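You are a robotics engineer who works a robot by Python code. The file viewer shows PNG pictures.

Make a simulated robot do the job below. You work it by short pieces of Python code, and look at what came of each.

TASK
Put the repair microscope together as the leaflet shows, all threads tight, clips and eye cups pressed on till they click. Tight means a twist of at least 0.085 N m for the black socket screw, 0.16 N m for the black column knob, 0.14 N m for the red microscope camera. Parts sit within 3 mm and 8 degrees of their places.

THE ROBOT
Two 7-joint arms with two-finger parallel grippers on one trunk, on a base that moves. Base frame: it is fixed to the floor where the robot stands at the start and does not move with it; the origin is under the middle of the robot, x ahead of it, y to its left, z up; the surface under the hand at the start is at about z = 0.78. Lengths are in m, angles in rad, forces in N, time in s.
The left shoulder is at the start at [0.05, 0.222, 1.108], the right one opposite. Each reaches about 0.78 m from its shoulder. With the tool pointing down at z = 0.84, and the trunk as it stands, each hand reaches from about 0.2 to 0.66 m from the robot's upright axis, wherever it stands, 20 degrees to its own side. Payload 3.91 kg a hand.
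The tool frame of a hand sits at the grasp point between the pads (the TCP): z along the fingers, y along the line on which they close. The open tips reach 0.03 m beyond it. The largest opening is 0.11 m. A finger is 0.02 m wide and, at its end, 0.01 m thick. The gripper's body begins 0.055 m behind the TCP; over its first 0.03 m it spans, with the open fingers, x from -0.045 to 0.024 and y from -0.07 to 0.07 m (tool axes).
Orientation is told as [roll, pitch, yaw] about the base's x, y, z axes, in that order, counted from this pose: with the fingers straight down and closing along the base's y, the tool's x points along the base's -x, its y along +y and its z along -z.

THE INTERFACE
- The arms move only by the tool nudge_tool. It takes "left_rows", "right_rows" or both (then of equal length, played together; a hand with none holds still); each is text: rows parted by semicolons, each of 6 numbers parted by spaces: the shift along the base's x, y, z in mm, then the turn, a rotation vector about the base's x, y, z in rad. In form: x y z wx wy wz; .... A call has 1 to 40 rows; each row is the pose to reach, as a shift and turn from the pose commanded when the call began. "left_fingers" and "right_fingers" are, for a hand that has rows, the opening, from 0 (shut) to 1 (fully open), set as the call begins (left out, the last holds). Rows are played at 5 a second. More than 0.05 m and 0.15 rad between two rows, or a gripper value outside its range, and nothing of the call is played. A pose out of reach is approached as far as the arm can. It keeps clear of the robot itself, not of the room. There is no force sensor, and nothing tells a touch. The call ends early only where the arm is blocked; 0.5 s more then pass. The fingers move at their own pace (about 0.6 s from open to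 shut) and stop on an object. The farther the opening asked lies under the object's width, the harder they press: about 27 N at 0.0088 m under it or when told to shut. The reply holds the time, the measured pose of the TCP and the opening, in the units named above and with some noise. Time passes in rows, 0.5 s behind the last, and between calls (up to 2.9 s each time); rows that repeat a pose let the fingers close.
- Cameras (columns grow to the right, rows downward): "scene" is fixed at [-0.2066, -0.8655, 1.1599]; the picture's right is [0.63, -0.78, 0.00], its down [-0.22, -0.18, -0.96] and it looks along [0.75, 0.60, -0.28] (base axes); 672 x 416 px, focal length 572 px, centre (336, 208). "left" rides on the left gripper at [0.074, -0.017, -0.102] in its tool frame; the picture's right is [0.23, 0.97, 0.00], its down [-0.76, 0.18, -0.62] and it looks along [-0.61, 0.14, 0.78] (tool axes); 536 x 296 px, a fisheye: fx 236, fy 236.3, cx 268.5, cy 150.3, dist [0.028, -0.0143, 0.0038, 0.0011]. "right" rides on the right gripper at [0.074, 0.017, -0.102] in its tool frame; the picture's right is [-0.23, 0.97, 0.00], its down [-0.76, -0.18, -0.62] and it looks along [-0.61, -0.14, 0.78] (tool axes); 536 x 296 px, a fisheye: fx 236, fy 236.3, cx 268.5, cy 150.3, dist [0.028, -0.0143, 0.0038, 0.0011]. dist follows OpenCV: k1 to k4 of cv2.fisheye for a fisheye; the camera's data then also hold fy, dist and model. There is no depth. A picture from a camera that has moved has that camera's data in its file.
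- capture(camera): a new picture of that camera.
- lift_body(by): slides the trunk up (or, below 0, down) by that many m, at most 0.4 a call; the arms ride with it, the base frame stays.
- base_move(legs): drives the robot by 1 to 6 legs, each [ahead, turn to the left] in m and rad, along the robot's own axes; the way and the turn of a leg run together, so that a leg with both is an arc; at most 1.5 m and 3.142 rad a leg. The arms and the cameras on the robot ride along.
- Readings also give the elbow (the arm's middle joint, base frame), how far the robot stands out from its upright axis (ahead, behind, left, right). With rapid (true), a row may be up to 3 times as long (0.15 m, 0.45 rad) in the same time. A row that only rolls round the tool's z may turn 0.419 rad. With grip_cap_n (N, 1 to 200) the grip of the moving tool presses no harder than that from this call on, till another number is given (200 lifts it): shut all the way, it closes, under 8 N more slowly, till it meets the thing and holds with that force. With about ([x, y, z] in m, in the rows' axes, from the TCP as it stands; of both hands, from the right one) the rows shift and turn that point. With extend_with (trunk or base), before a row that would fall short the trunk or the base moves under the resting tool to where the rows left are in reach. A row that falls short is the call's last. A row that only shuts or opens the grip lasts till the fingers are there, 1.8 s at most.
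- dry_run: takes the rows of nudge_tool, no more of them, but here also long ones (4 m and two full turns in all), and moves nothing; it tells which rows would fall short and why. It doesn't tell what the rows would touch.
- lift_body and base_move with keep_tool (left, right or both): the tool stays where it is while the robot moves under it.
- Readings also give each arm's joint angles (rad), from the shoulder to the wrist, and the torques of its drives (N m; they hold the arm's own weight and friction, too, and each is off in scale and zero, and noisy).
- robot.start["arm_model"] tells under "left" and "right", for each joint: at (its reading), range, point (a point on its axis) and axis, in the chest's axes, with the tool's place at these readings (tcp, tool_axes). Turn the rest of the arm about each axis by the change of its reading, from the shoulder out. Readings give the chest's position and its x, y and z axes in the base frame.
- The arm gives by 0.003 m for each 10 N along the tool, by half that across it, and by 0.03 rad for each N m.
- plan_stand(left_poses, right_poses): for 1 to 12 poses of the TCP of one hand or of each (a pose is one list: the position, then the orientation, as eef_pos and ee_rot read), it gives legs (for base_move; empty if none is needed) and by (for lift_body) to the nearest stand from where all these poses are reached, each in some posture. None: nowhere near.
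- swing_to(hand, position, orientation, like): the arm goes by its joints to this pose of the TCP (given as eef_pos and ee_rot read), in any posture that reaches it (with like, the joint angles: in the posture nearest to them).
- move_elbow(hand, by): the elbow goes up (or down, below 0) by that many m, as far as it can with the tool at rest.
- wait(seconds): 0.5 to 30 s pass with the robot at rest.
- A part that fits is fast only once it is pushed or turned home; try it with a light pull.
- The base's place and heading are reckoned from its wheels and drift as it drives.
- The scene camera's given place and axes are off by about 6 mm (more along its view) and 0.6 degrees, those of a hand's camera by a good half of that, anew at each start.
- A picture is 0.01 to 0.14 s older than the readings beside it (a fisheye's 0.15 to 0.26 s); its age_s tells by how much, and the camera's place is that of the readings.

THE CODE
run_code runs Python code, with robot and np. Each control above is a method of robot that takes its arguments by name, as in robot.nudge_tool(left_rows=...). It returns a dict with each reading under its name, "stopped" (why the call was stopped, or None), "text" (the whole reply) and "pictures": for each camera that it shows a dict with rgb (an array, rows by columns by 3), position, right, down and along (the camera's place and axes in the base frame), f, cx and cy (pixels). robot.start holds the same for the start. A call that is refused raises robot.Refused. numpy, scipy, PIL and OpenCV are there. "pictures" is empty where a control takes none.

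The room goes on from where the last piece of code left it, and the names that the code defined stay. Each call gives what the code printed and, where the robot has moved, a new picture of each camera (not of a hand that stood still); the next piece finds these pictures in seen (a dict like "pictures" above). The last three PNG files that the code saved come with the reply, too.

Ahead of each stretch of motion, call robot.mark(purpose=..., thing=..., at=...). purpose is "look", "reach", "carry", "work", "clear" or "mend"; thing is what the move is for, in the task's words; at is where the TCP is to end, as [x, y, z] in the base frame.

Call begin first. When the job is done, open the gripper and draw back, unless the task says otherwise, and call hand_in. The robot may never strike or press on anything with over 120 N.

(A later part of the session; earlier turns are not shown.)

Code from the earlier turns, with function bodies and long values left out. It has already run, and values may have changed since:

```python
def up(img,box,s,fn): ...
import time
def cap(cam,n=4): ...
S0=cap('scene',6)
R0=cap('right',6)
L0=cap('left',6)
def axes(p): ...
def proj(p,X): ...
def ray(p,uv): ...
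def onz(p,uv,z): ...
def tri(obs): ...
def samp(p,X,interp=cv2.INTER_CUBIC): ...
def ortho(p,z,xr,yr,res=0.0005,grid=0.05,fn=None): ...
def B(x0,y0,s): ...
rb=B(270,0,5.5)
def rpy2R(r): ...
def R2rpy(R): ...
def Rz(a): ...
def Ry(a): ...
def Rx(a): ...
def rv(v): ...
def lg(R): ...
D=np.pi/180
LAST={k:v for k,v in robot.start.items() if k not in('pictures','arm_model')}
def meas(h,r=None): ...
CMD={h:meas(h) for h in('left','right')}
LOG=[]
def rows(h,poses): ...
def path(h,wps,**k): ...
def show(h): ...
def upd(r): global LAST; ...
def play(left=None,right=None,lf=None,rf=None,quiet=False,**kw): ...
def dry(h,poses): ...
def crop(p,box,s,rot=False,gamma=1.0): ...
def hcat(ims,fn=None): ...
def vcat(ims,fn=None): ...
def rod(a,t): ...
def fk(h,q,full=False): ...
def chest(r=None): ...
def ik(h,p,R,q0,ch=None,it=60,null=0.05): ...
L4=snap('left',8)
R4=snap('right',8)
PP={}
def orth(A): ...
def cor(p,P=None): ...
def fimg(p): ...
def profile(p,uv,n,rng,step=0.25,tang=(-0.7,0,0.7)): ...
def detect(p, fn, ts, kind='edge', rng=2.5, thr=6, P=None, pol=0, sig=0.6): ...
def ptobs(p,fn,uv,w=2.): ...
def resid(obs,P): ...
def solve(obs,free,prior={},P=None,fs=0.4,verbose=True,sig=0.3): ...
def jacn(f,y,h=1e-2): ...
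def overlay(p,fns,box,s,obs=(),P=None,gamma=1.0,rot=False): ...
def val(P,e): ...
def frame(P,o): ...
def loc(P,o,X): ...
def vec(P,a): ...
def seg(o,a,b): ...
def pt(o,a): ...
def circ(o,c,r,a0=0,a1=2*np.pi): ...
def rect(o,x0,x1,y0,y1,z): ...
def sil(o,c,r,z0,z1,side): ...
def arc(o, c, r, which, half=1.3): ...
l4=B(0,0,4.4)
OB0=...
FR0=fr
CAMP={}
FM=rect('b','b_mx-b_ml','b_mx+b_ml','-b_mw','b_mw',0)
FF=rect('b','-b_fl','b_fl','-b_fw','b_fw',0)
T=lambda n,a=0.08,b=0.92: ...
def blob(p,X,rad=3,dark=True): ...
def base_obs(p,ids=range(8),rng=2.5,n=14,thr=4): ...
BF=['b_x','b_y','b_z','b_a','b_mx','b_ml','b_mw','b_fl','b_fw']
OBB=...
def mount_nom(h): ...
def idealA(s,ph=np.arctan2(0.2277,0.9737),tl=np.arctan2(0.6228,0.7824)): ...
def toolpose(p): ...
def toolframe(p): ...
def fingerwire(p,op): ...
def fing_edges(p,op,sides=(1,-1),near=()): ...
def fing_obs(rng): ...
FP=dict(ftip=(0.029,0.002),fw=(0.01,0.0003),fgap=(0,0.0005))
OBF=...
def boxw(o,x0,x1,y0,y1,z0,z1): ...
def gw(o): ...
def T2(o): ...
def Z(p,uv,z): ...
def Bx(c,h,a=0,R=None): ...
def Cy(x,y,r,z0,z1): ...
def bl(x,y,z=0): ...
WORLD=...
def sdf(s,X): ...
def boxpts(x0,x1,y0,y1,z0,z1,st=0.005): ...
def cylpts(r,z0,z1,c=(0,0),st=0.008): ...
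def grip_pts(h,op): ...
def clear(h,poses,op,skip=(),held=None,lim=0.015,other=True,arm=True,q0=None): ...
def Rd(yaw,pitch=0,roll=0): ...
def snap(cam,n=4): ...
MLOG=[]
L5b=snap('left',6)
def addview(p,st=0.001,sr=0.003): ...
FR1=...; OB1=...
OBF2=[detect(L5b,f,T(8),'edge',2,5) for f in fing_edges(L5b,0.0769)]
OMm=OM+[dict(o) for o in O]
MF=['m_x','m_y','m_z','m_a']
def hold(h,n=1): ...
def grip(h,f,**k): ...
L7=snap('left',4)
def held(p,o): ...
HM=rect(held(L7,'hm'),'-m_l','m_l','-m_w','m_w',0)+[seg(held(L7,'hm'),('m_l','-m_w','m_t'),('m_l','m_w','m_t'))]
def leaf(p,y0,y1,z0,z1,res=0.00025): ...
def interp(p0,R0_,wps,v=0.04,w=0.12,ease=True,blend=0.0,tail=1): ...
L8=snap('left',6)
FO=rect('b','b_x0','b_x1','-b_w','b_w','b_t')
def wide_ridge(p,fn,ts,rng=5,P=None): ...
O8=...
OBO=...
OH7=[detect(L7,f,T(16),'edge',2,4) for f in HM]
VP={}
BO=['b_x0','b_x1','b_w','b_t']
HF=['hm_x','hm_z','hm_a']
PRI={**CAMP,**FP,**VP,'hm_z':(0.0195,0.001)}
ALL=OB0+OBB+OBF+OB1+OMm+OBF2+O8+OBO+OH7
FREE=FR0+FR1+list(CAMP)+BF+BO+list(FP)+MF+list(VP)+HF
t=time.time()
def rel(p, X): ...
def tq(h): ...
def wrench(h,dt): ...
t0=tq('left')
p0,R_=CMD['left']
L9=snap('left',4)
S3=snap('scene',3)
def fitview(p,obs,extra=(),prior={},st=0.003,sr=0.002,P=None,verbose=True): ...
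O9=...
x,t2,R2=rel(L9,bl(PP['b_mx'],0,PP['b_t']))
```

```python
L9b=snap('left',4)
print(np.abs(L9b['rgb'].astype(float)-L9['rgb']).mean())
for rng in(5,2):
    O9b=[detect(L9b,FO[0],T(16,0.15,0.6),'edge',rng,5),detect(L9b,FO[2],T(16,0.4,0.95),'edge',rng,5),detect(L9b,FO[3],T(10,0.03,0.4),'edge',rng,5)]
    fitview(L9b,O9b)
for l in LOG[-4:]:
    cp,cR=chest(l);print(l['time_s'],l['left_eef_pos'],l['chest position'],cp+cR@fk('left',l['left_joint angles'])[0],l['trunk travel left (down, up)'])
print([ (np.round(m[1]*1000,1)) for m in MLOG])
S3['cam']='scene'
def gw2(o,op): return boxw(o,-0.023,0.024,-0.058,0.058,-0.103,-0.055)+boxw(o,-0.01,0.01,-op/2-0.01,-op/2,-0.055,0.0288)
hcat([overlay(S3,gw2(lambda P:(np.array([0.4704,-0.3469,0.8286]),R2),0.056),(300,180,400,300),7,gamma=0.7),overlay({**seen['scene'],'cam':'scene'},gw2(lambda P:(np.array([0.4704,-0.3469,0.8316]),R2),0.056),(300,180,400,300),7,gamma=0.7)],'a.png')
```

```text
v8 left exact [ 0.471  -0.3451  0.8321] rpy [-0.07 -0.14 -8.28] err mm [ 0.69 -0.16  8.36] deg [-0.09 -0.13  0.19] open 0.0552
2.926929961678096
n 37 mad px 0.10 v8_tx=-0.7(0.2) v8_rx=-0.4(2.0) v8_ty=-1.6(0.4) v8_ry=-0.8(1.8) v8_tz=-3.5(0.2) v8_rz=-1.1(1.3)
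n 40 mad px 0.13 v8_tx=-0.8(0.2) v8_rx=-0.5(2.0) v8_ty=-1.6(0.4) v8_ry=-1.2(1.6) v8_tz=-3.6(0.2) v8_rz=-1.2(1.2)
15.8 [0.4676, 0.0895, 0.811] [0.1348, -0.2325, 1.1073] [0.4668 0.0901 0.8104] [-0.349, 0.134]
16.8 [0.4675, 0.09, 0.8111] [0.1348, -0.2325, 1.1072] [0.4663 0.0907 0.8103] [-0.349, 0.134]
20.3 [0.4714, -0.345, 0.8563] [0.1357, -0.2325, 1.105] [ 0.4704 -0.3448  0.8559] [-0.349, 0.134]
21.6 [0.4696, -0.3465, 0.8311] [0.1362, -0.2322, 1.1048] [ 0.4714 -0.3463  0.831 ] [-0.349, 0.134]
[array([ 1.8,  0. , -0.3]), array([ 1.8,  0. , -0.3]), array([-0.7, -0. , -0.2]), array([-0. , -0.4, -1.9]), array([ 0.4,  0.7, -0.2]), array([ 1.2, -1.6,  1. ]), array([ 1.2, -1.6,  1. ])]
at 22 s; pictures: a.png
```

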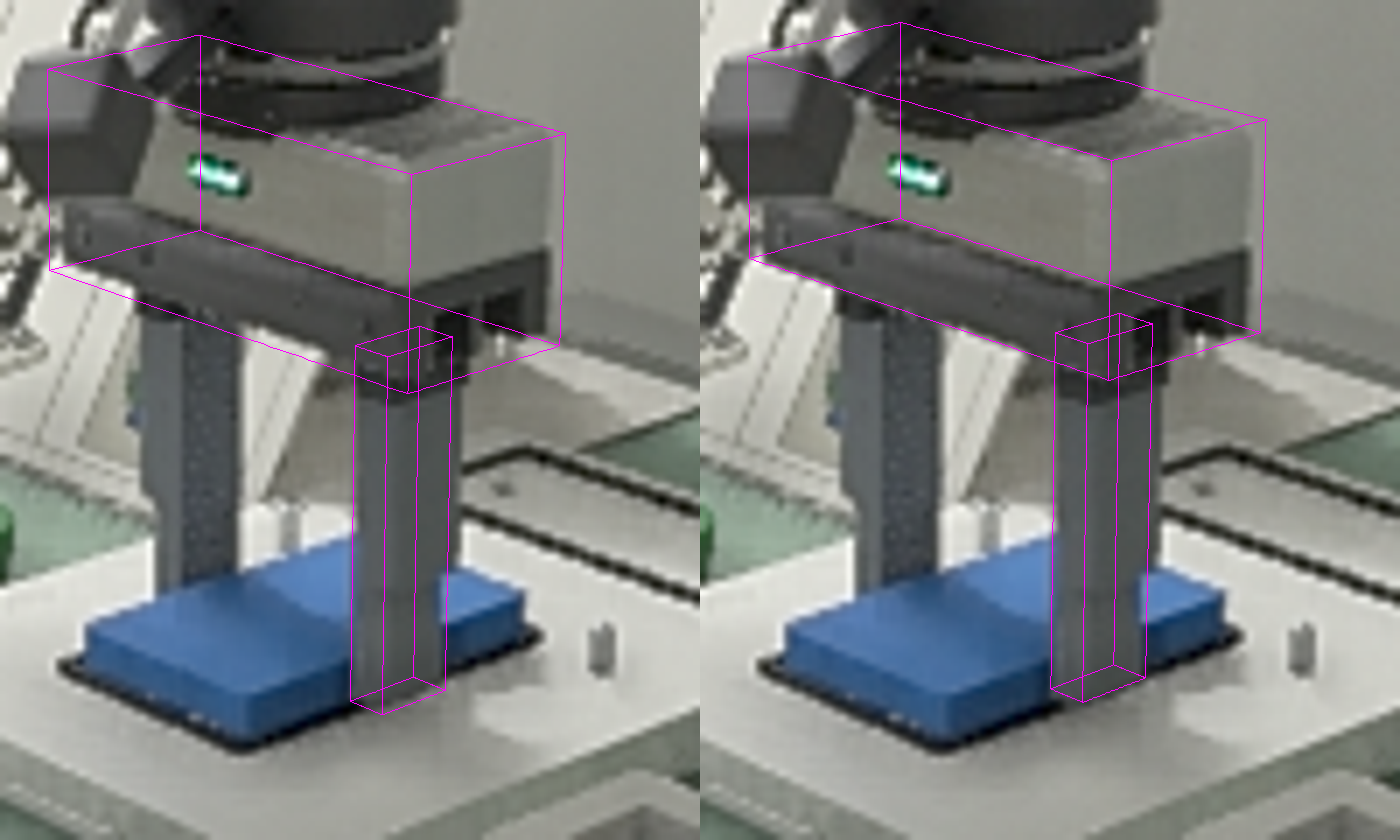

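```python
p0,R_=CMD['left']
play(left=path('left',[(p0+np.array([0,0.0003,0.0058]),R_)],tail=1))
def basefit(p,spec,verbose=False,rngs=(5,2)):
    for rng in rngs:
        O=[detect(p,f,ts,'edge',rng,5) for f,ts in spec];fitview(p,O,verbose=verbose)
    return O
SP=[(FO[0],T(16,0.15,0.6)),(FO[2],T(16,0.4,0.95)),(FO[3],T(10,0.03,0.4))]
La=snap('left',3);basefit(La,SP);print(rel(La,bl(PP['b_mx'],0,PP['b_t']))[:2],LAST['time_s'],tq('left'))
upd(robot.wait(seconds=0.5));show('left')
Lb=snap('left',3);basefit(Lb,SP);print(rel(Lb,bl(PP['b_mx'],0,PP['b_t']))[:2],LAST['time_s'],tq('left'))
hcat([crop(La,(180,20,370,200),3.5),crop(Lb,(180,20,370,200),3.5)],'a.png')
```

```text
left pos [ 0.4712 -0.3457  0.8312] rpy(deg) [-0.  -0.1 -8.4] open 0.0552 err mm [ 0.8 -1.   1.7] deg [-0.01 -0.06  0.1 ] q [ 1.54  0.   -1.82  1.65 -1.62  1.32 -1.52]
v9 left exact [ 0.4712 -0.3454  0.8315] rpy [-0.   -0.22 -8.31] err mm [ 0.83 -0.71  1.98] deg [-0.04 -0.21  0.16] open 0.0552
(array([-0.0037,  0.0017,  0.0319]), array([ 0.4704, -0.347 ,  0.8286])) 22.2 [15.52 -0.01  5.21 -0.08 -0.11 -0.2   0.14]
left pos [ 0.4712 -0.3456  0.8312] rpy(deg) [-0.  -0.1 -8.4] open 0.0552 err mm [ 0.8 -0.9  1.7] deg [-0.01 -0.06  0.1 ] q [ 1.54  0.01 -1.82  1.65 -1.62  1.32 -1.52]
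v10 left exact [ 0.4712 -0.3453  0.8315] rpy [-0.01 -0.21 -8.31] err mm [ 0.83 -0.62  1.97] deg [-0.04 -0.21  0.16] open 0.0552
(array([-0.0031,  0.0011,  0.0319]), array([ 0.4711, -0.3465,  0.8286])) 22.7 [16.14  0.35  5.22  0.2   0.02 -0.08  0.11]
at 23 s; pictures: scene, a.png
```

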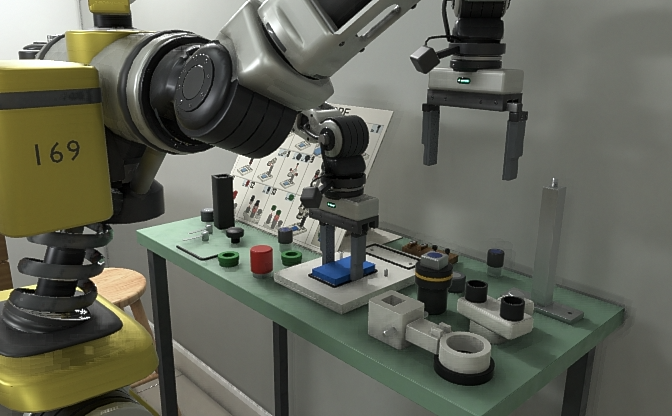

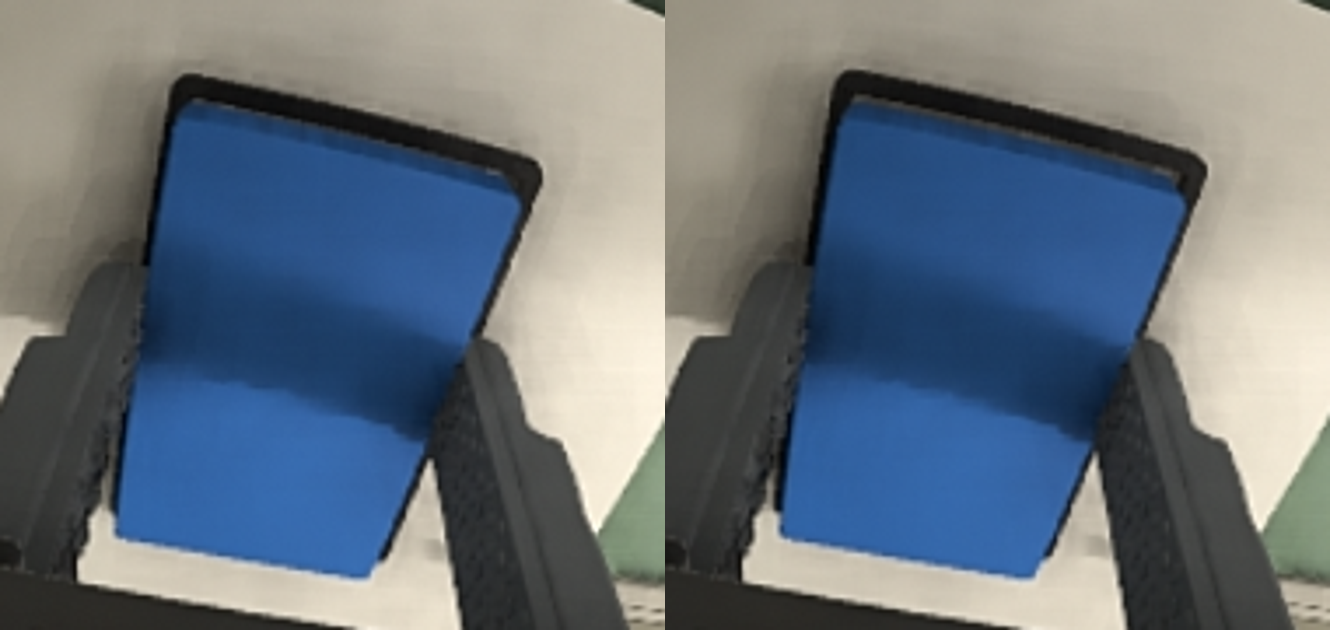

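```python
p0,R_=CMD['left']
play(left=path('left',[(p0+R_@np.array([0.0008,0.0009,-0.0013]),R_)],tail=2),quiet=True)
robot.mark(purpose='clear',thing='blue mat',at=[0.468,-0.335,0.88])
p0,R_=CMD['left']
play(left=hold('left',2)+path('left',[(p0+[0,0,0.025],R_),((0.468,-0.335,0.88),R_)],v=0.025,tail=3),lf=0.62)
Lc=snap('left',6);Sx=snap('scene',3)
hcat([crop(Lc,(150,0,400,200),3.6),crop(Sx,(290,235,400,305),6)],'a.png')
```

```text
left pos [ 0.4696 -0.336   0.8828] rpy(deg) [ 0.1 -0.1 -8.4] open 0.068 err mm [ 1.6 -1.   2.8] deg [ 0.04 -0.12  0.1 ] q [ 1.63  0.05 -1.74  1.72 -1.54  1.4  -1.52]
v11 left exact [ 0.4679 -0.3367  0.8825] rpy [ 0.13 -0.14 -8.32] err mm [-0.1  -1.72  2.52] deg [ 0.11 -0.16  0.15] open 0.068
at 26 s; pictures: scene, left, a.png
```

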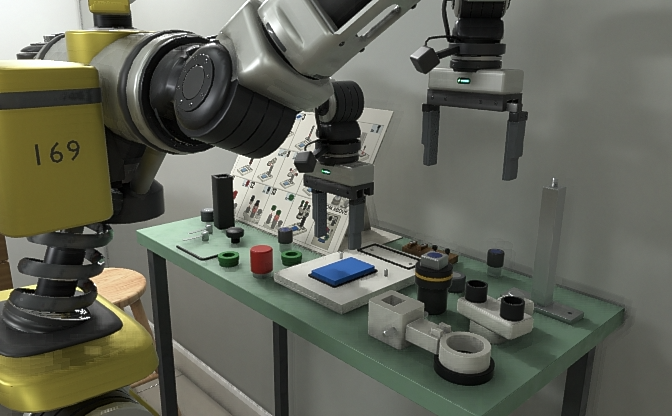

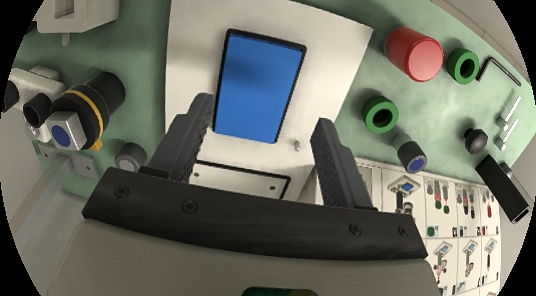

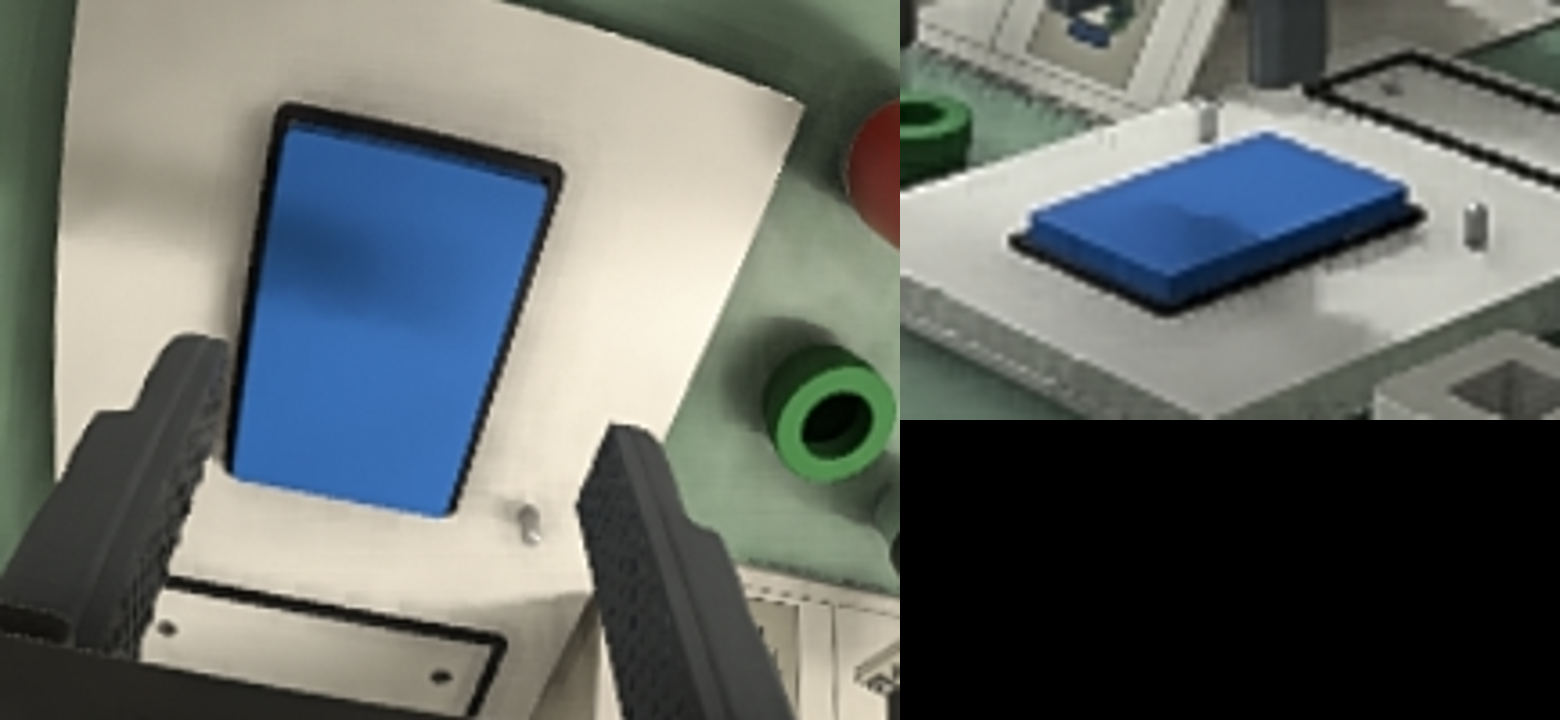

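```python
class Rec(dict):
    def __init__(s,*a):super().__init__(*a);s.used=set()
    def __getitem__(s,k):s.used.add(k);return super().__getitem__(k)
    def get(s,k,d=None):s.used.add(k);return super().get(k,d)
def solve(obs,free,prior={},P=None,fs=0.4,verbose=True,sig=0.3,iters=12):
    P=P if P is not None else PP;obs=[o for o in obs if len(o['ts'])];free=list(dict.fromkeys(free));dep={k:[] for k in free}
    for i,o in enumerate(obs):
        r=Rec(P);resid([o],r)
        for k in r.used:
            if k in dep:dep[k].append(i)
    off=np.r_[0,np.cumsum([len(o['ts']) for o in obs])];W=np.concatenate([np.full(len(o['ts']),o['w']) for o in obs])
    pw=np.array([1e-3/prior[k][1] if k in prior else 1e-3 for k in free]);pm=np.array([prior[k][0] if k in prior else P[k] for k in free])
    for it in range(iters):
        rs=resid(obs,P);r=np.concatenate(rs);J=np.zeros((len(r),len(free)))
        for j,k in enumerate(free):
            Q=dict(P);Q[k]+=1e-5
            for i,a in zip(dep[k],resid([obs[i] for i in dep[k]],Q)):J[off[i]:off[i+1],j]=(a-rs[i])/1e-2
        x=np.array([P[k] for k in free]);dx=np.zeros(len(free));f_=fs*(3 if it==0 else 1)
        for inner in range(6):
            e=(r+J@dx)*W;w=W**2/(1+(e/f_)**2)/sig**2 if (inner or it) else W**2/(1+(e/(f_*4))**2)/sig**2
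            H=J.T@(J*w[:,None])+np.diag(pw**2);dx=np.linalg.solve(H,-J.T@(w*r)-pw**2*(x-pm)*1e3)
        P.update(zip(free,map(float,x+dx*1e-3)))
        if np.abs(dx).max()<0.02 and it>0:break
    sd=np.sqrt(np.diag(np.linalg.inv(H)));e=np.concatenate(resid(obs,P))
    if verbose:print('n',len(e),'mad px %.2f'%(1.48*np.median(np.abs(e))),' '.join('%s=%.1f(%.1f)'%(k,P[k]*1000,s) for k,s in zip(free,sd) if verbose is True or any(k.startswith(v) for v in verbose)))
    return dict(zip(free,sd))
SPc=[(FO[0],T(16,0.15,0.6)),(FO[2],T(16,0.45,0.95)),(FO[3],T(10,0.03,0.35))]
Oc=basefit(Lc,SPc);Ob=basefit(Lb,SP)
Oc+=[wide_ridge(Lc,FF[3],T(14,0.03,0.75),4),wide_ridge(Lc,FF[2],T(5,0.45,0.92),4)]
HL=pt('b',('b_hx','b_h','b_t'));HR=pt('b',('b_hx','-b_h','b_t'));PP['b_hx']=0.
OH=[ptobs(p,f,blob(p,f(PP,np.zeros(1))[0],rad),1.5) for p,rad in((Lc,3.5),(R4,3),(R0,3),(L0,2),(L4,2),(S0,2.5)) for f in(HL,HR)]
PP.update(b_px=-0.0715,b_py=0.052,b_pz=0.008,b_pr=0.0025)
print('pins local',[(np.array(a)-frame(PP,'b')[0])@frame(PP,'b')[1] for a in([0.5255,-0.3026,0.8093],[0.5101,-0.4055,0.8091])])
for p in(Lb,Lc):VP.update(addview(p,0.001,0.002))
VP.update(addview(L8,0.004,0.002))
ALL=OB0+OBB+OBF+OB1+OMm+OBF2+O8+OBO+OH7+Oc+Ob+OH
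PRI={**CAMP,**FP,**VP,'hm_z':(0.0195,0.001),'b_w':(0.08,0.0001),'b_h':(0.045,0.0001)}
FREE=FR0+FR1+list(CAMP)+BF+BO+list(FP)+MF+list(VP)+HF+['b_h','b_hx']
t=time.time();solve(ALL,FREE,PRI,verbose=('left','right','f','b_','v','hm','scene'));print(time.time()-t)
bfr=lambda P:frame(P,'b')
def sub(o,n): 
    def f(P):
        t,R=o(P) if callable(o) else frame(P,o);t2,R2=frame(P,n);return t+R@t2,R@R2
    return f
PP.update(mb_x=-0.115,mb_y=0,mb_z=0.008,mb_a=0,mb_rx=0,mb_ry=0);MB=rect(sub('b','mb'),'-m_l','m_l','-m_w','m_w',0)
Sx['name']='Sx'
O=[detect(p,f,T(14),'edge',2,4) for p in(Lc,Sx) for f in MB];solve(O,['mb_x','mb_y','mb_z','mb_a','mb_rx','mb_ry'])
def pinw(s): return [sil('b',('b_px','%d*b_py'%s,0),'b_pr','b_t','b_pz',k) for k in(1,-1)]+[circ('b',('b_px','%d*b_py'%s,'b_pz'),'b_pr'),circ('b',('b_px','%d*b_py'%s,'b_t'),'b_pr')]
hcat([overlay(Lc,pinw(1),(284,132,310,158),18),overlay(S0,pinw(-1),(374,260,398,284),18),overlay(R4,pinw(-1),(357,24,383,50),18)],'a.png')
```

```text
pins local [array([-0.0708,  0.0503,  0.0108]), array([-0.071 , -0.0538,  0.0106])]
n 1593 mad px 0.13 scene_tx=0.7(1.5) scene_rx=-4.1(1.0) scene_ty=-1.3(1.3) scene_ry=11.7(1.4) scene_tz=-0.3(1.2) scene_rz=-6.3(0.8) left_tx=2.0(0.2) left_rx=4.1(1.1) left_ty=-1.3(0.6) left_ry=5.2(1.1) left_tz=-4.0(0.7) left_rz=-4.1(0.8) right_tx=1.2(0.5) right_rx=11.4(1.9) right_ty=2.5(0.7) right_ry=-5.7(1.6) right_tz=3.7(0.8) right_rz=-0.3(1.5) b_x=587.4(0.5) b_y=-362.5(0.2) b_z=798.9(0.9) b_a=-147.1(0.9) b_mx=-114.8(0.1) b_ml=47.2(0.1) b_mw=30.3(0.1) b_fl=22.1(0.1) b_fw=59.1(0.1) b_x0=-195.0(0.2) b_x1=35.2(0.2) b_w=80.1(0.1) b_t=-1.7(0.1) ftip=29.3(0.9) fw=9.9(0.1) fgap=1.2(0.2) v5_tx=-1.5(0.4) v5_rx=0.7(1.6) v5_ty=0.2(0.4) v5_ry=1.0(1.4) v5_tz=2.1(0.3) v5_rz=-0.2(1.2) v2_tx=-0.7(0.4) v2_rx=-10.4(1.8) v2_ty=1.6(0.3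) v2_ry=0.3(2.6) v2_tz=2.1(0.4) v2_rz=-6.9(1.5) v10_tx=-0.6(0.4) v10_rx=-0.9(1.9) v10_ty=-0.8(0.4) v10_ry=-0.1(1.6) v10_tz=-1.9(0.3) v10_rz=-0.9(1.3) v11_tx=0.9(0.4) v11_rx=-0.3(1.7) v11_ty=-0.4(0.4) v11_ry=-0.1(1.4) v11_tz=-1.9(0.4) v11_rz=-0.3(1.1) hm_x=-3.7(0.3) hm_z=19.4(0.8) hm_a=1.9(1.6) b_h=44.9(0.1) b_hx=-0.0(0.2)
3.664935350418091
n 102 mad px 0.13 mb_x=-114.7(0.1) mb_y=-0.3(0.1) mb_z=8.4(0.1) mb_a=-3.0(2.2) mb_rx=-5.3(3.3) mb_ry=-0.5(1.8)
at 26 s; pictures: a.png
```

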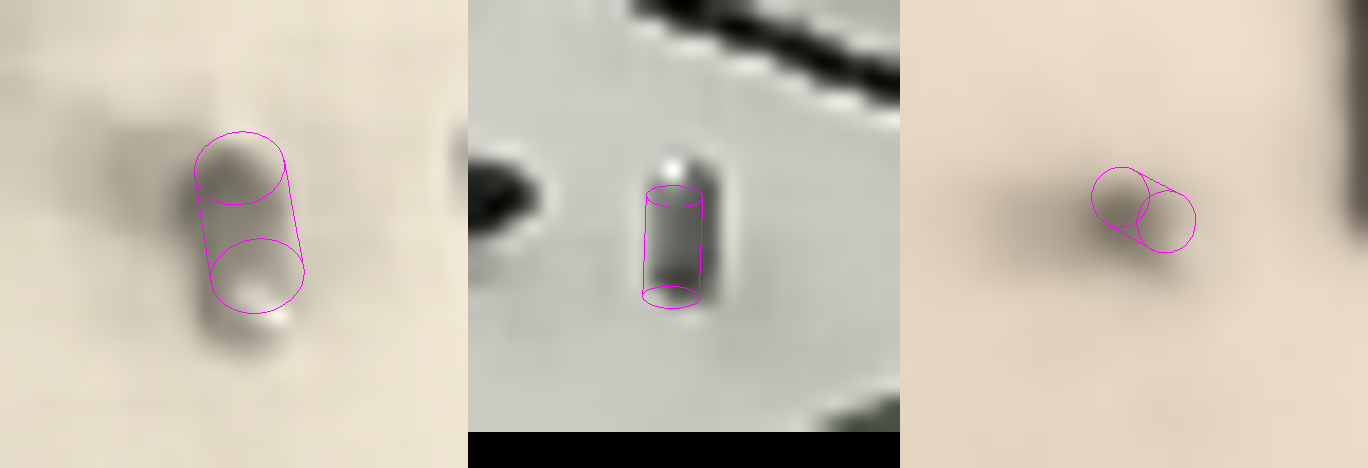

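```python
PP.update(b_px=-0.070,b_pz=0.0103,b_pr=0.0026)
WORLD['mat']=[Bx(bl(-0.115,0,0.0035),(0.045,0.028,0.005),PP['b_a'])]
WORLD['base']=[Bx(bl(-0.08,0,-0.0097),(0.115,0.08,0.008),PP['b_a'])]
PP.update(c1_x=0.4695,c1_y=-0.006,c1_z=0.781,c1_a=-0.12,c2_x=0.502,c2_y=0.0215,c2_z=0.781,c2_a=-0.08,cl_r=0.006,cl_h=0.016,cl_l=0.046,cl_w=0.004,cl_t=0.003)
def clipw(o): return [sil(o,(0,0,0),'cl_r',0.003,'cl_h-0.002',1),sil(o,(0,0,0),'cl_r',0.003,'cl_h-0.002',-1),arc(o,(0,0,'cl_h-0.0005'),'cl_r','far'),seg(o,(-0.008,'cl_w','cl_t'),('-cl_l','cl_w','cl_t')),seg(o,(-0.008,'-cl_w','cl_t'),('-cl_l','-cl_w','cl_t')),seg(o,('-cl_l','-cl_w','cl_t'),('-cl_l','cl_w','cl_t'))]
for p in(L7,):VP.update(addview(p,0.001,0.002))
for rng in(3,2,1.5):
    OC=[detect(p,f,T(10),'edge',rng,4) for p,o in((L7,'c1'),(L7,'c2'),(L4,'c1'),(L4,'c2')) for f in clipw(o)]+[detect(S0,f,T(6),'edge',2,4) for o in('c1','c2') for f in clipw(o)[:3]]
    solve(OC,['c1_x','c1_y','c1_a','c2_x','c2_y','c2_a','cl_r','cl_h','cl_l','cl_w','cl_t']+list(addview(L7)),addview(L7),verbose=rng==1.5)
PP.update(sl_x=0.5495,sl_y=0.030,sl_z=0.781,sl_a=0.3,sl_w=0.016,sl_i=0.012,sl_h=0.11)
def sleevew(o): return rect(o,'-sl_w','sl_w','-sl_w','sl_w','sl_h')+rect(o,'-sl_i','sl_i','-sl_i','sl_i','sl_h')
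print([Z(L4,l4(*a),0.891) for a in((1123,608),(1218,666),(1170,733),(1066,700))])
hcat([overlay(L7,clipw('c1')+clipw('c2'),(100,35,185,175),5.5,OC),overlay(S0,clipw('c1')+clipw('c2'),(178,215,220,248),12,OC),overlay(L4,sleevew('sl'),(235,95,285,172),9,gamma=0.6)],'a.png')
```

```text
n 267 mad px 0.24 c1_x=470.7(0.1) c1_y=-6.5(0.1) c1_a=-137.9(3.2) c2_x=504.2(0.2) c2_y=21.8(0.1) c2_a=-86.5(2.7) cl_r=4.8(0.0) cl_h=11.0(0.2) cl_l=48.4(0.1) cl_w=4.2(0.0) cl_t=2.2(0.3) v4_tx=0.6(0.4) v4_rx=4.7(2.6) v4_ty=0.8(0.4) v4_ry=-0.2(2.4) v4_tz=-3.6(0.4) v4_rz=2.6(2.0)
[array([0.5256, 0.0228, 0.891 ]), array([0.5427, 0.0518, 0.891 ]), array([0.5702, 0.0411, 0.891 ]), array([0.5609, 0.0089, 0.891 ])]
at 26 s; pictures: a.png
```

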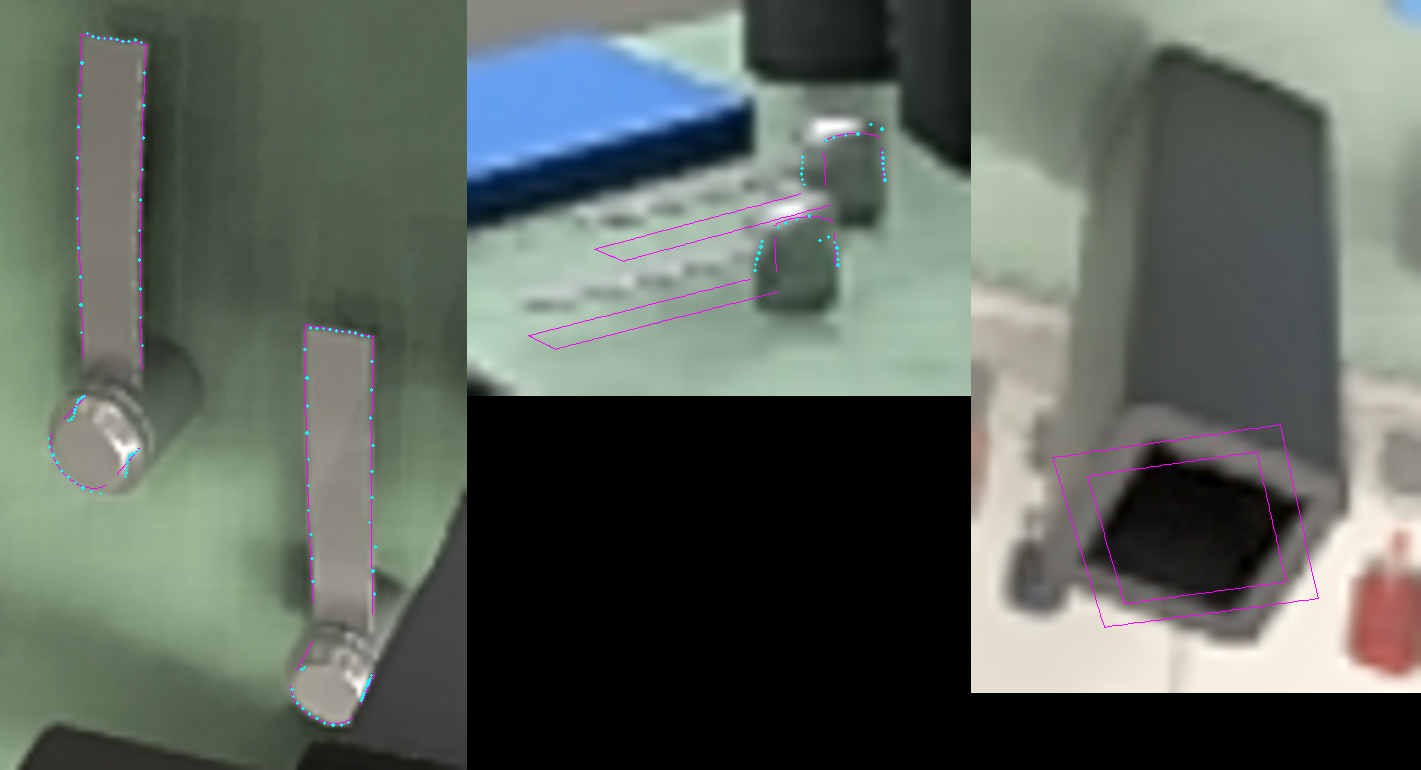

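```python
PP.update(c1_x=0.4692,c1_y=-0.006,c2_x=0.502,c2_y=0.0215,cl_r=0.0057,cl_r2=0.005,cl_h=0.0165,cl_l=0.046,cl_w=0.004,cl_t=0.011,sl_a=-0.375,sl_x=0.5495,sl_y=0.0305)
for k in addview(L7):PP[k]=0.
def clipw(o): return [sil(o,(0,0,0),'cl_r',0.001,0.010,1),sil(o,(0,0,0),'cl_r',0.001,0.010,-1),arc(o,(0,0,'cl_h'),'cl_r2','far'),arc(o,(0,0,0),'cl_r','near'),seg(o,(-0.008,'cl_w','cl_t'),('-cl_l','cl_w','cl_t')),seg(o,(-0.008,'-cl_w','cl_t'),('-cl_l','-cl_w','cl_t')),seg(o,('-cl_l','-cl_w','cl_t'),('-cl_l','cl_w','cl_t'))]
for rng in(3,2,1.2):
    OC=[detect(p,f,T(10),'edge',rng,3) for p,o in((L7,'c1'),(L7,'c2'),(L4,'c1'),(L4,'c2')) for f in clipw(o)]+[detect(S0,clipw(o)[i],T(6),'edge',1.5,4) for o in('c1','c2') for i in(0,1,3)]
    solve(OC,['c1_x','c1_y','c1_a','c2_x','c2_y','c2_a','cl_r','cl_r2','cl_h','cl_l','cl_w','cl_t']+list(addview(L7)),addview(L7,0.001,0.002),verbose=rng==1.2)
for rng in(3,1.5):
    OS=[detect(p,f,T(8,.2,.8),'edge',rng,3) for p in(L4,L0,R0) for f in sleevew('sl')];solve(OS,['sl_x','sl_y','sl_a','sl_w','sl_i','sl_h'],verbose=rng==1.5)
hcat([overlay(L7,clipw('c1')+clipw('c2'),(100,35,185,175),5.5,OC),overlay(S0,clipw('c1')+clipw('c2'),(178,215,220,248),12,OC),overlay(L4,sleevew('sl'),(235,125,285,172),9,OS,gamma=0.6)],'a.png')
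WORLD['sleeve']=[Bx((PP['sl_x'],PP['sl_y'],0.836),(PP['sl_w'],PP['sl_w'],0.055),PP['sl_a'])]
for o,n in(('c1','clip1'),('c2','clip2')):WORLD[n]=[Cy(PP[o+'_x'],PP[o+'_y'],0.006,0.78,0.798),Bx(loc(PP,o,np.array([-0.023,0,0.01])),(0.023,0.004,0.002),PP[o+'_a'])]
```

```text
n 291 mad px 0.30 c1_x=469.4(0.1) c1_y=-6.3(0.1) c1_a=-142.5(3.2) c2_x=502.6(0.1) c2_y=21.6(0.1) c2_a=-89.1(2.7) cl_r=4.7(0.0) cl_r2=5.0(0.2) cl_h=13.8(0.3) cl_l=47.7(0.1) cl_w=4.2(0.0) cl_t=5.7(0.3) v4_tx=0.5(0.3) v4_rx=1.8(1.8) v4_ty=0.5(0.3) v4_ry=-1.0(1.8) v4_tz=-1.8(0.4) v4_rz=0.3(1.6)
n 175 mad px 0.18 sl_x=553.1(0.2) sl_y=32.5(0.1) sl_a=-343.1(7.5) sl_w=15.0(0.1) sl_i=15.0(0.1) sl_h=109.9(0.2)
at 26 s; pictures: a.png
```

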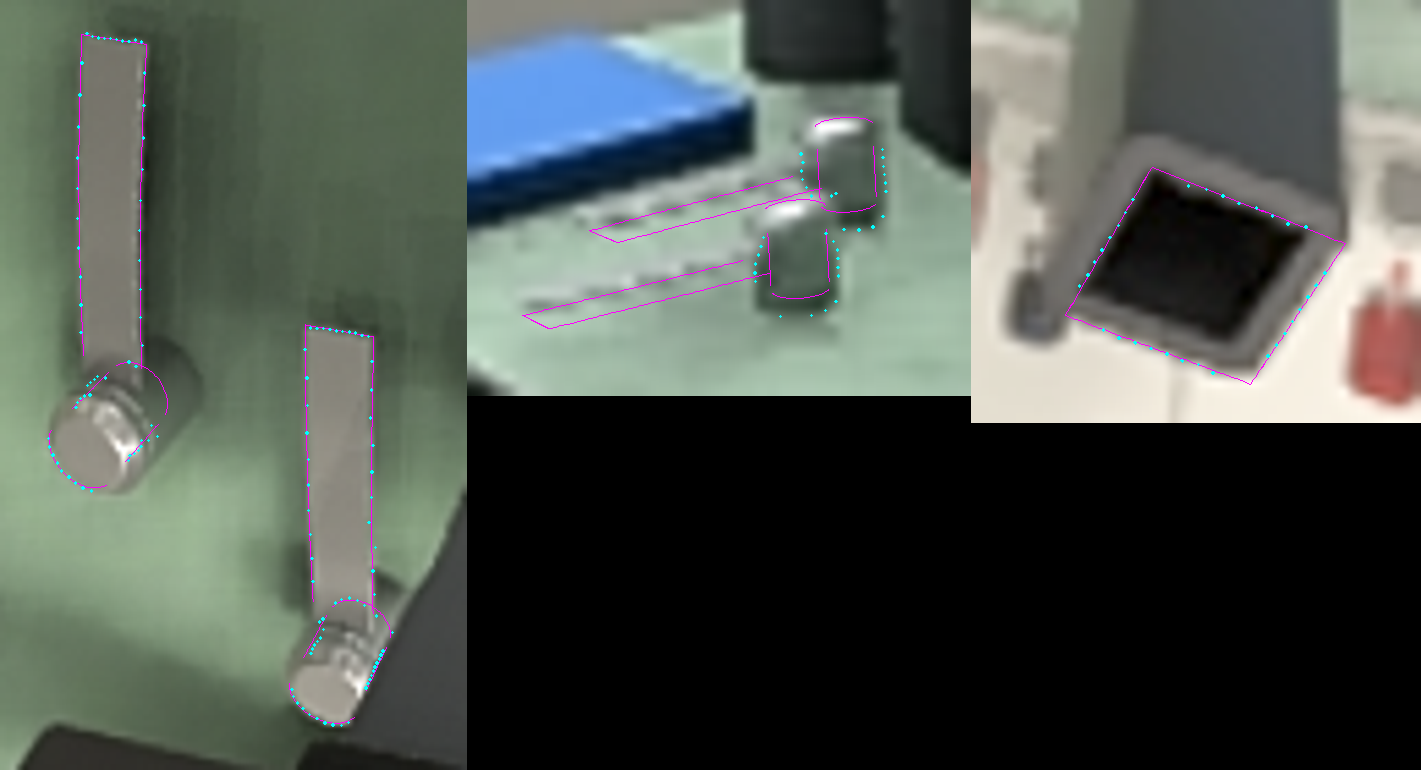

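```python
def clicks(p,fn,uvs,P=None,w=1.):
    P=P or PP;q=cor(p,P);ts=np.linspace(0,1,400);c=proj(q,fn(P,ts,q));uvs=np.array(uvs,float).reshape(-1,2);i=np.linalg.norm(c[None]-uvs[:,None],axis=2).argmin(1)
    t=proj(q,fn(P,ts[i]+1e-4,q))-c[i];t/=np.linalg.norm(t,axis=1,keepdims=True);return dict(p=p,fn=fn,ts=ts[i],uv=uvs,n=np.stack([t[:,1],-t[:,0]],1),w=w)
def clickany(p,fns,uvs,P=None,w=1.):
    P=P or PP;q=cor(p,P);ts=np.linspace(0,1,200);cs=[proj(q,f(P,ts,q)) for f in fns];out=[]
    for uv in uvs:
        k=np.argmin([np.linalg.norm(c-uv,axis=1).min() for c in cs]);out.append(clicks(p,fns[k],[uv],P,w))
    return out
def cylw(o,r,z0,z1,c=(0,0),r1=None): return [sil(o,(*c,0),r,z0,z1,1),sil(o,(*c,0),r,z0,z1,-1),arc(o,(*c,z0),r,'near',1.57),arc(o,(*c,z1),r1 or r,'far',1.57)]
PP.update(cl_r=0.006,cl_r2=0.005,cl_h=0.017,cl_t=0.011,cl_l=0.046,c1_z=0.780,c2_z=0.780)
f7=B(100,35,5.5);fs=lambda u,v:B(178,215,12)(u-467,v)
hub=lambda o:cylw(o,'cl_r',0,'cl_h',r1='cl_r2')
for it in range(3):
    OC=clickany(L7,hub('c1'),[f7(*a) for a in((170,341),(195,365),(202,385),(180,432),(160,460),(100,492),(65,477),(50,440))])+clickany(L7,hub('c2'),[f7(*a) for a in((330,725),(298,708),(290,685),(385,577),(403,590))])
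    OC+=clickany(S0,hub('c1'),[fs(*a) for a in((759,280),(836,270),(795,313),(795,200))])+clickany(S0,hub('c2'),[fs(*a) for a in((805,175),(883,170),(850,227),(843,118))])
    OC+=[detect(p,f,T(10),'edge',2,3) for p,o in((L7,'c1'),(L7,'c2'),(L4,'c1'),(L4,'c2')) for f in clipw(o)[4:]]
    OC+=[ptobs(L4,pt('c1',(0,0,'cl_h')),l4(1064,290),0.7),ptobs(L4,pt('c2',(0,0,'cl_h')),l4(1138,388),0.7),ptobs(R0,pt('c1',(0,0,'cl_h')),rb(901,403),0.7),ptobs(R0,pt('c2',(0,0,'cl_h')),rb(957,489),0.7)]
    solve(OC,['c1_x','c1_y','c1_a','c2_x','c2_y','c2_a','cl_r','cl_r2','cl_h','cl_l','cl_w','cl_t']+list(addview(L7)),addview(L7,0.001,0.002),verbose=it==2,fs=1)
PP.update(sl_x=0.5505,sl_y=0.0305,sl_a=-0.36,sl_w=0.0165,sl_i=0.012,sl_h=0.11)
for rng in(1.2,1.):
    OS=[detect(p,f,T(8,.2,.8),'edge',rng,3) for p in(L4,L0) for f in sleevew('sl')];solve(OS,['sl_x','sl_y','sl_a','sl_w','sl_i'],verbose=rng==1)
hcat([overlay(L7,hub('c1')+hub('c2')+clipw('c1')[4:]+clipw('c2')[4:],(100,35,185,175),4.5),overlay(S0,hub('c1')+hub('c2')+clipw('c1')[4:],(178,215,220,248),12),overlay(L4,sleevew('sl'),(235,125,285,172),9,OS,gamma=0.6)],'a.png')
WORLD['sleeve']=[Bx((PP['sl_x'],PP['sl_y'],0.836),(PP['sl_w'],PP['sl_w'],0.055),PP['sl_a'])]
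```

```text
n 128 mad px 0.36 c1_x=468.9(0.2) c1_y=-6.7(0.2) c1_a=-155.7(4.8) c2_x=500.8(0.2) c2_y=21.2(0.1) c2_a=-102.4(4.0) cl_r=6.5(0.2) cl_r2=7.0(0.4) cl_h=15.6(0.4) cl_l=48.6(0.3) cl_w=4.0(0.0) cl_t=15.1(0.5) v4_tx=2.3(0.3) v4_rx=1.0(1.9) v4_ty=-3.1(0.4) v4_ry=-1.3(1.8) v4_tz=-3.3(0.5) v4_rz=-3.1(1.8)
n 122 mad px 0.19 sl_x=549.6(0.1) sl_y=30.7(0.1) sl_a=-347.2(8.3) sl_w=17.8(0.1) sl_i=12.2(0.1)
at 26 s; pictures: a.png
```

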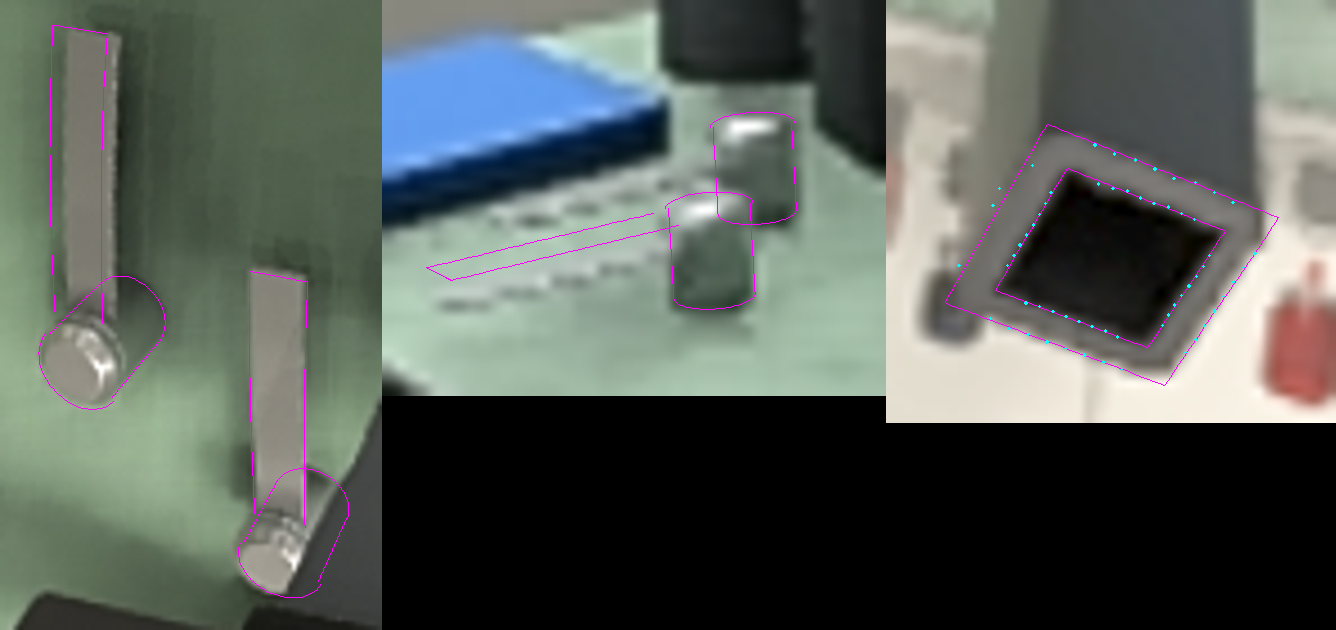

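```python
PP.update(c1_x=0.469,c1_y=-0.0065,c1_a=-0.145,c2_x=0.5015,c2_y=0.0215,c2_a=-0.095,cl_r=0.006,cl_r2=0.006,cl_h=0.016,cl_t=0.011,cl_l=0.047)
def at(X,R,G): return (np.array(X,float)-R@np.array(G,float),R)
UP=np.array([0,0,1.])
Gc=np.array([0.002,0,0.0255]);Rc=Rd(PP['c1_a'],-20*D);X=loc(PP,'c1',np.array([0,0,0.011]))
pl=path('left',[((0.46,-0.25,0.895),Rd(-0.146,-6*D)),at(X+[0,-0.03,0.065],Rc,Gc),at(X+UP*0.03,Rc,Gc)],blend=0.03,tail=2)
clear('left',pl+[at(X,Rc,Gc)],0.028)
robot.mark(purpose='reach',thing='clip',at=at(X,Rc,Gc)[0].tolist())
play(left=pl,lf=0.26)
V=snap('left',6)
overlay(V,hub('c1')+hub('c2')+clipw('c1')[4:]+clipw('c2')[4:],(190,10,340,140),7).save('a.png')
```

```text
left 14 rows; near: finger-clip2 2.6@13, finger-table 5.0@13, finger-clip1 7.8@13 | ik err 0.0670 margin 0.02 q_end [ 1.12  1.41 -1.66  2.49 -2.4   1.2  -1.9 ]
left pos [ 0.4653 -0.0991  0.8867] rpy(deg) [ -0.1 -15.8  -8.5] open 0.0293 err mm [  3.1 -93.6  41.1] deg [ 0.51  4.21 -0.26] q [ 1.75  0.94 -1.95  2.51 -1.98  1.34 -1.55]
v13 left exact [ 0.4655 -0.1005  0.8863] rpy [ -0.13 -15.81  -8.55] err mm [  3.28 -94.96  40.61] deg [ 0.49  4.16 -0.28] open 0.0293
at 28 s; pictures: scene, left, a.png
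```

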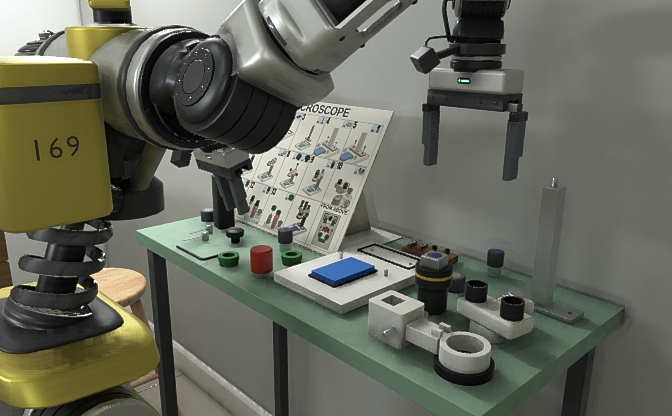

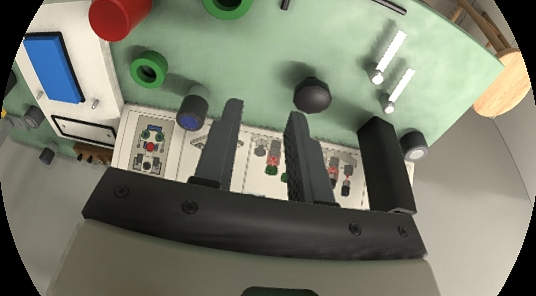

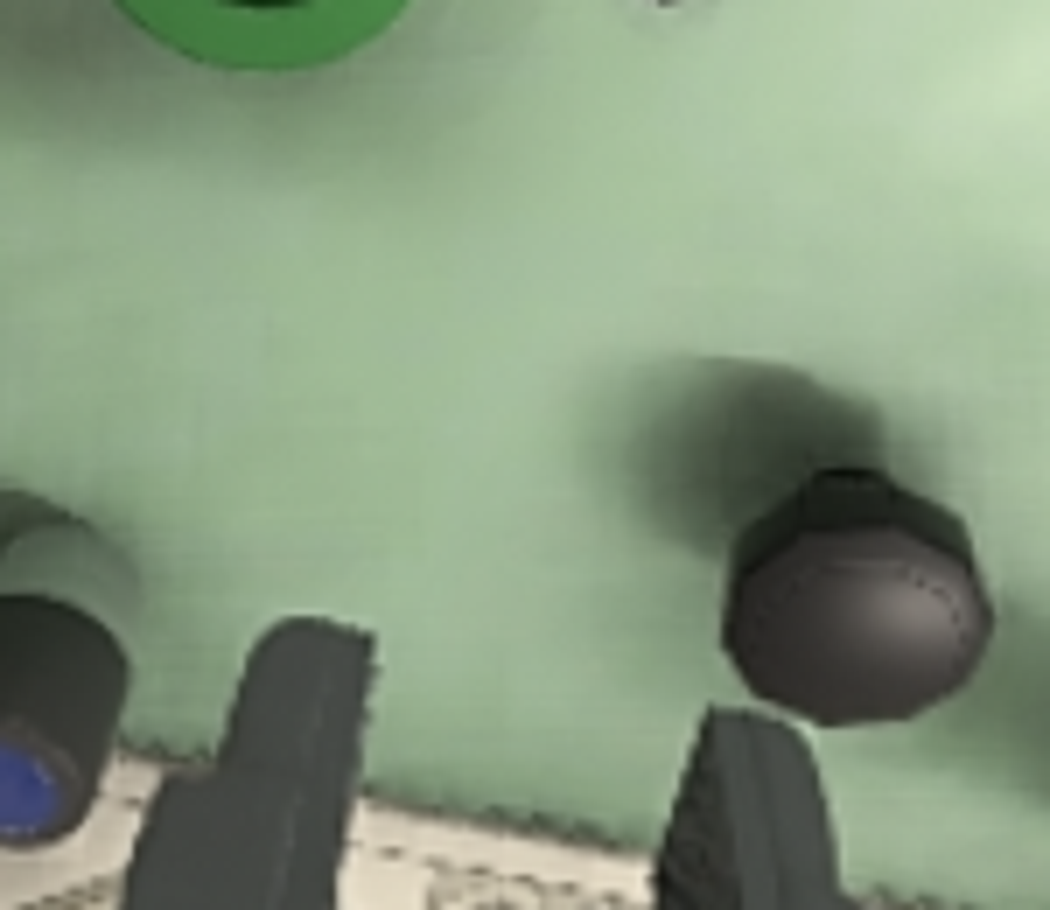

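```python
print(LAST['text'])
V13=V
hcat([leaf(V13,0.015,0.085,0.0,0.1,0.00013),leaf(Lc,0.085,0.175,0.0,0.1,0.00013)],'a.png')
```

```text
time_s: 27.7
left_eef_pos: [0.4653, -0.0991, 0.8867]
left_ee_rot: [-0.002, -0.275, -0.149]
left_opening: 0.0293
left_joint angles: [1.747, 0.941, -1.948, 2.51, -1.981, 1.344, -1.553]
left_joint torques: [11.64, -0.92, 4.44, 0.07, -0.17, 0.0, 0.18]
left_elbow: [0.4261, 0.1932, 1.1384]
left hand out of reach, approached as far as the arm can: row 7 (row 7: joint 4 at its end (1 is at the shoulder); short by 0.01 m and 0.017 rad)
right_eef_pos: [0.4814, -0.5432, 1.0256]
right_ee_rot: [0.002, 0.002, -0.112]
right_opening: 0.11
right_joint angles: [-0.412, 2.337, 0.468, 2.007, -0.949, 1.243, -2.471]
right_joint torques: [8.95, 5.87, 4.37, -2.34, 0.08, 0.08, -0.03]
right_elbow: [0.2408, -0.6777, 1.2994]
left joints allow a turn about the tool's z of: [1.571, -4.712]
trunk travel left (down, up): [-0.349, 0.134]
robot x, y, heading: [0.1348, -0.2341, -0.107]
stands out: [0.426, 0.293, 0.517, 0.505]
chest position: [0.1351, -0.2326, 1.1091]
chest axes: [[0.9938, -0.1108, -0.0002], [0.1108, 0.9938, 0.0003], [0.0001, -0.0003, 1.0]]
at 28 s; pictures: a.png
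```

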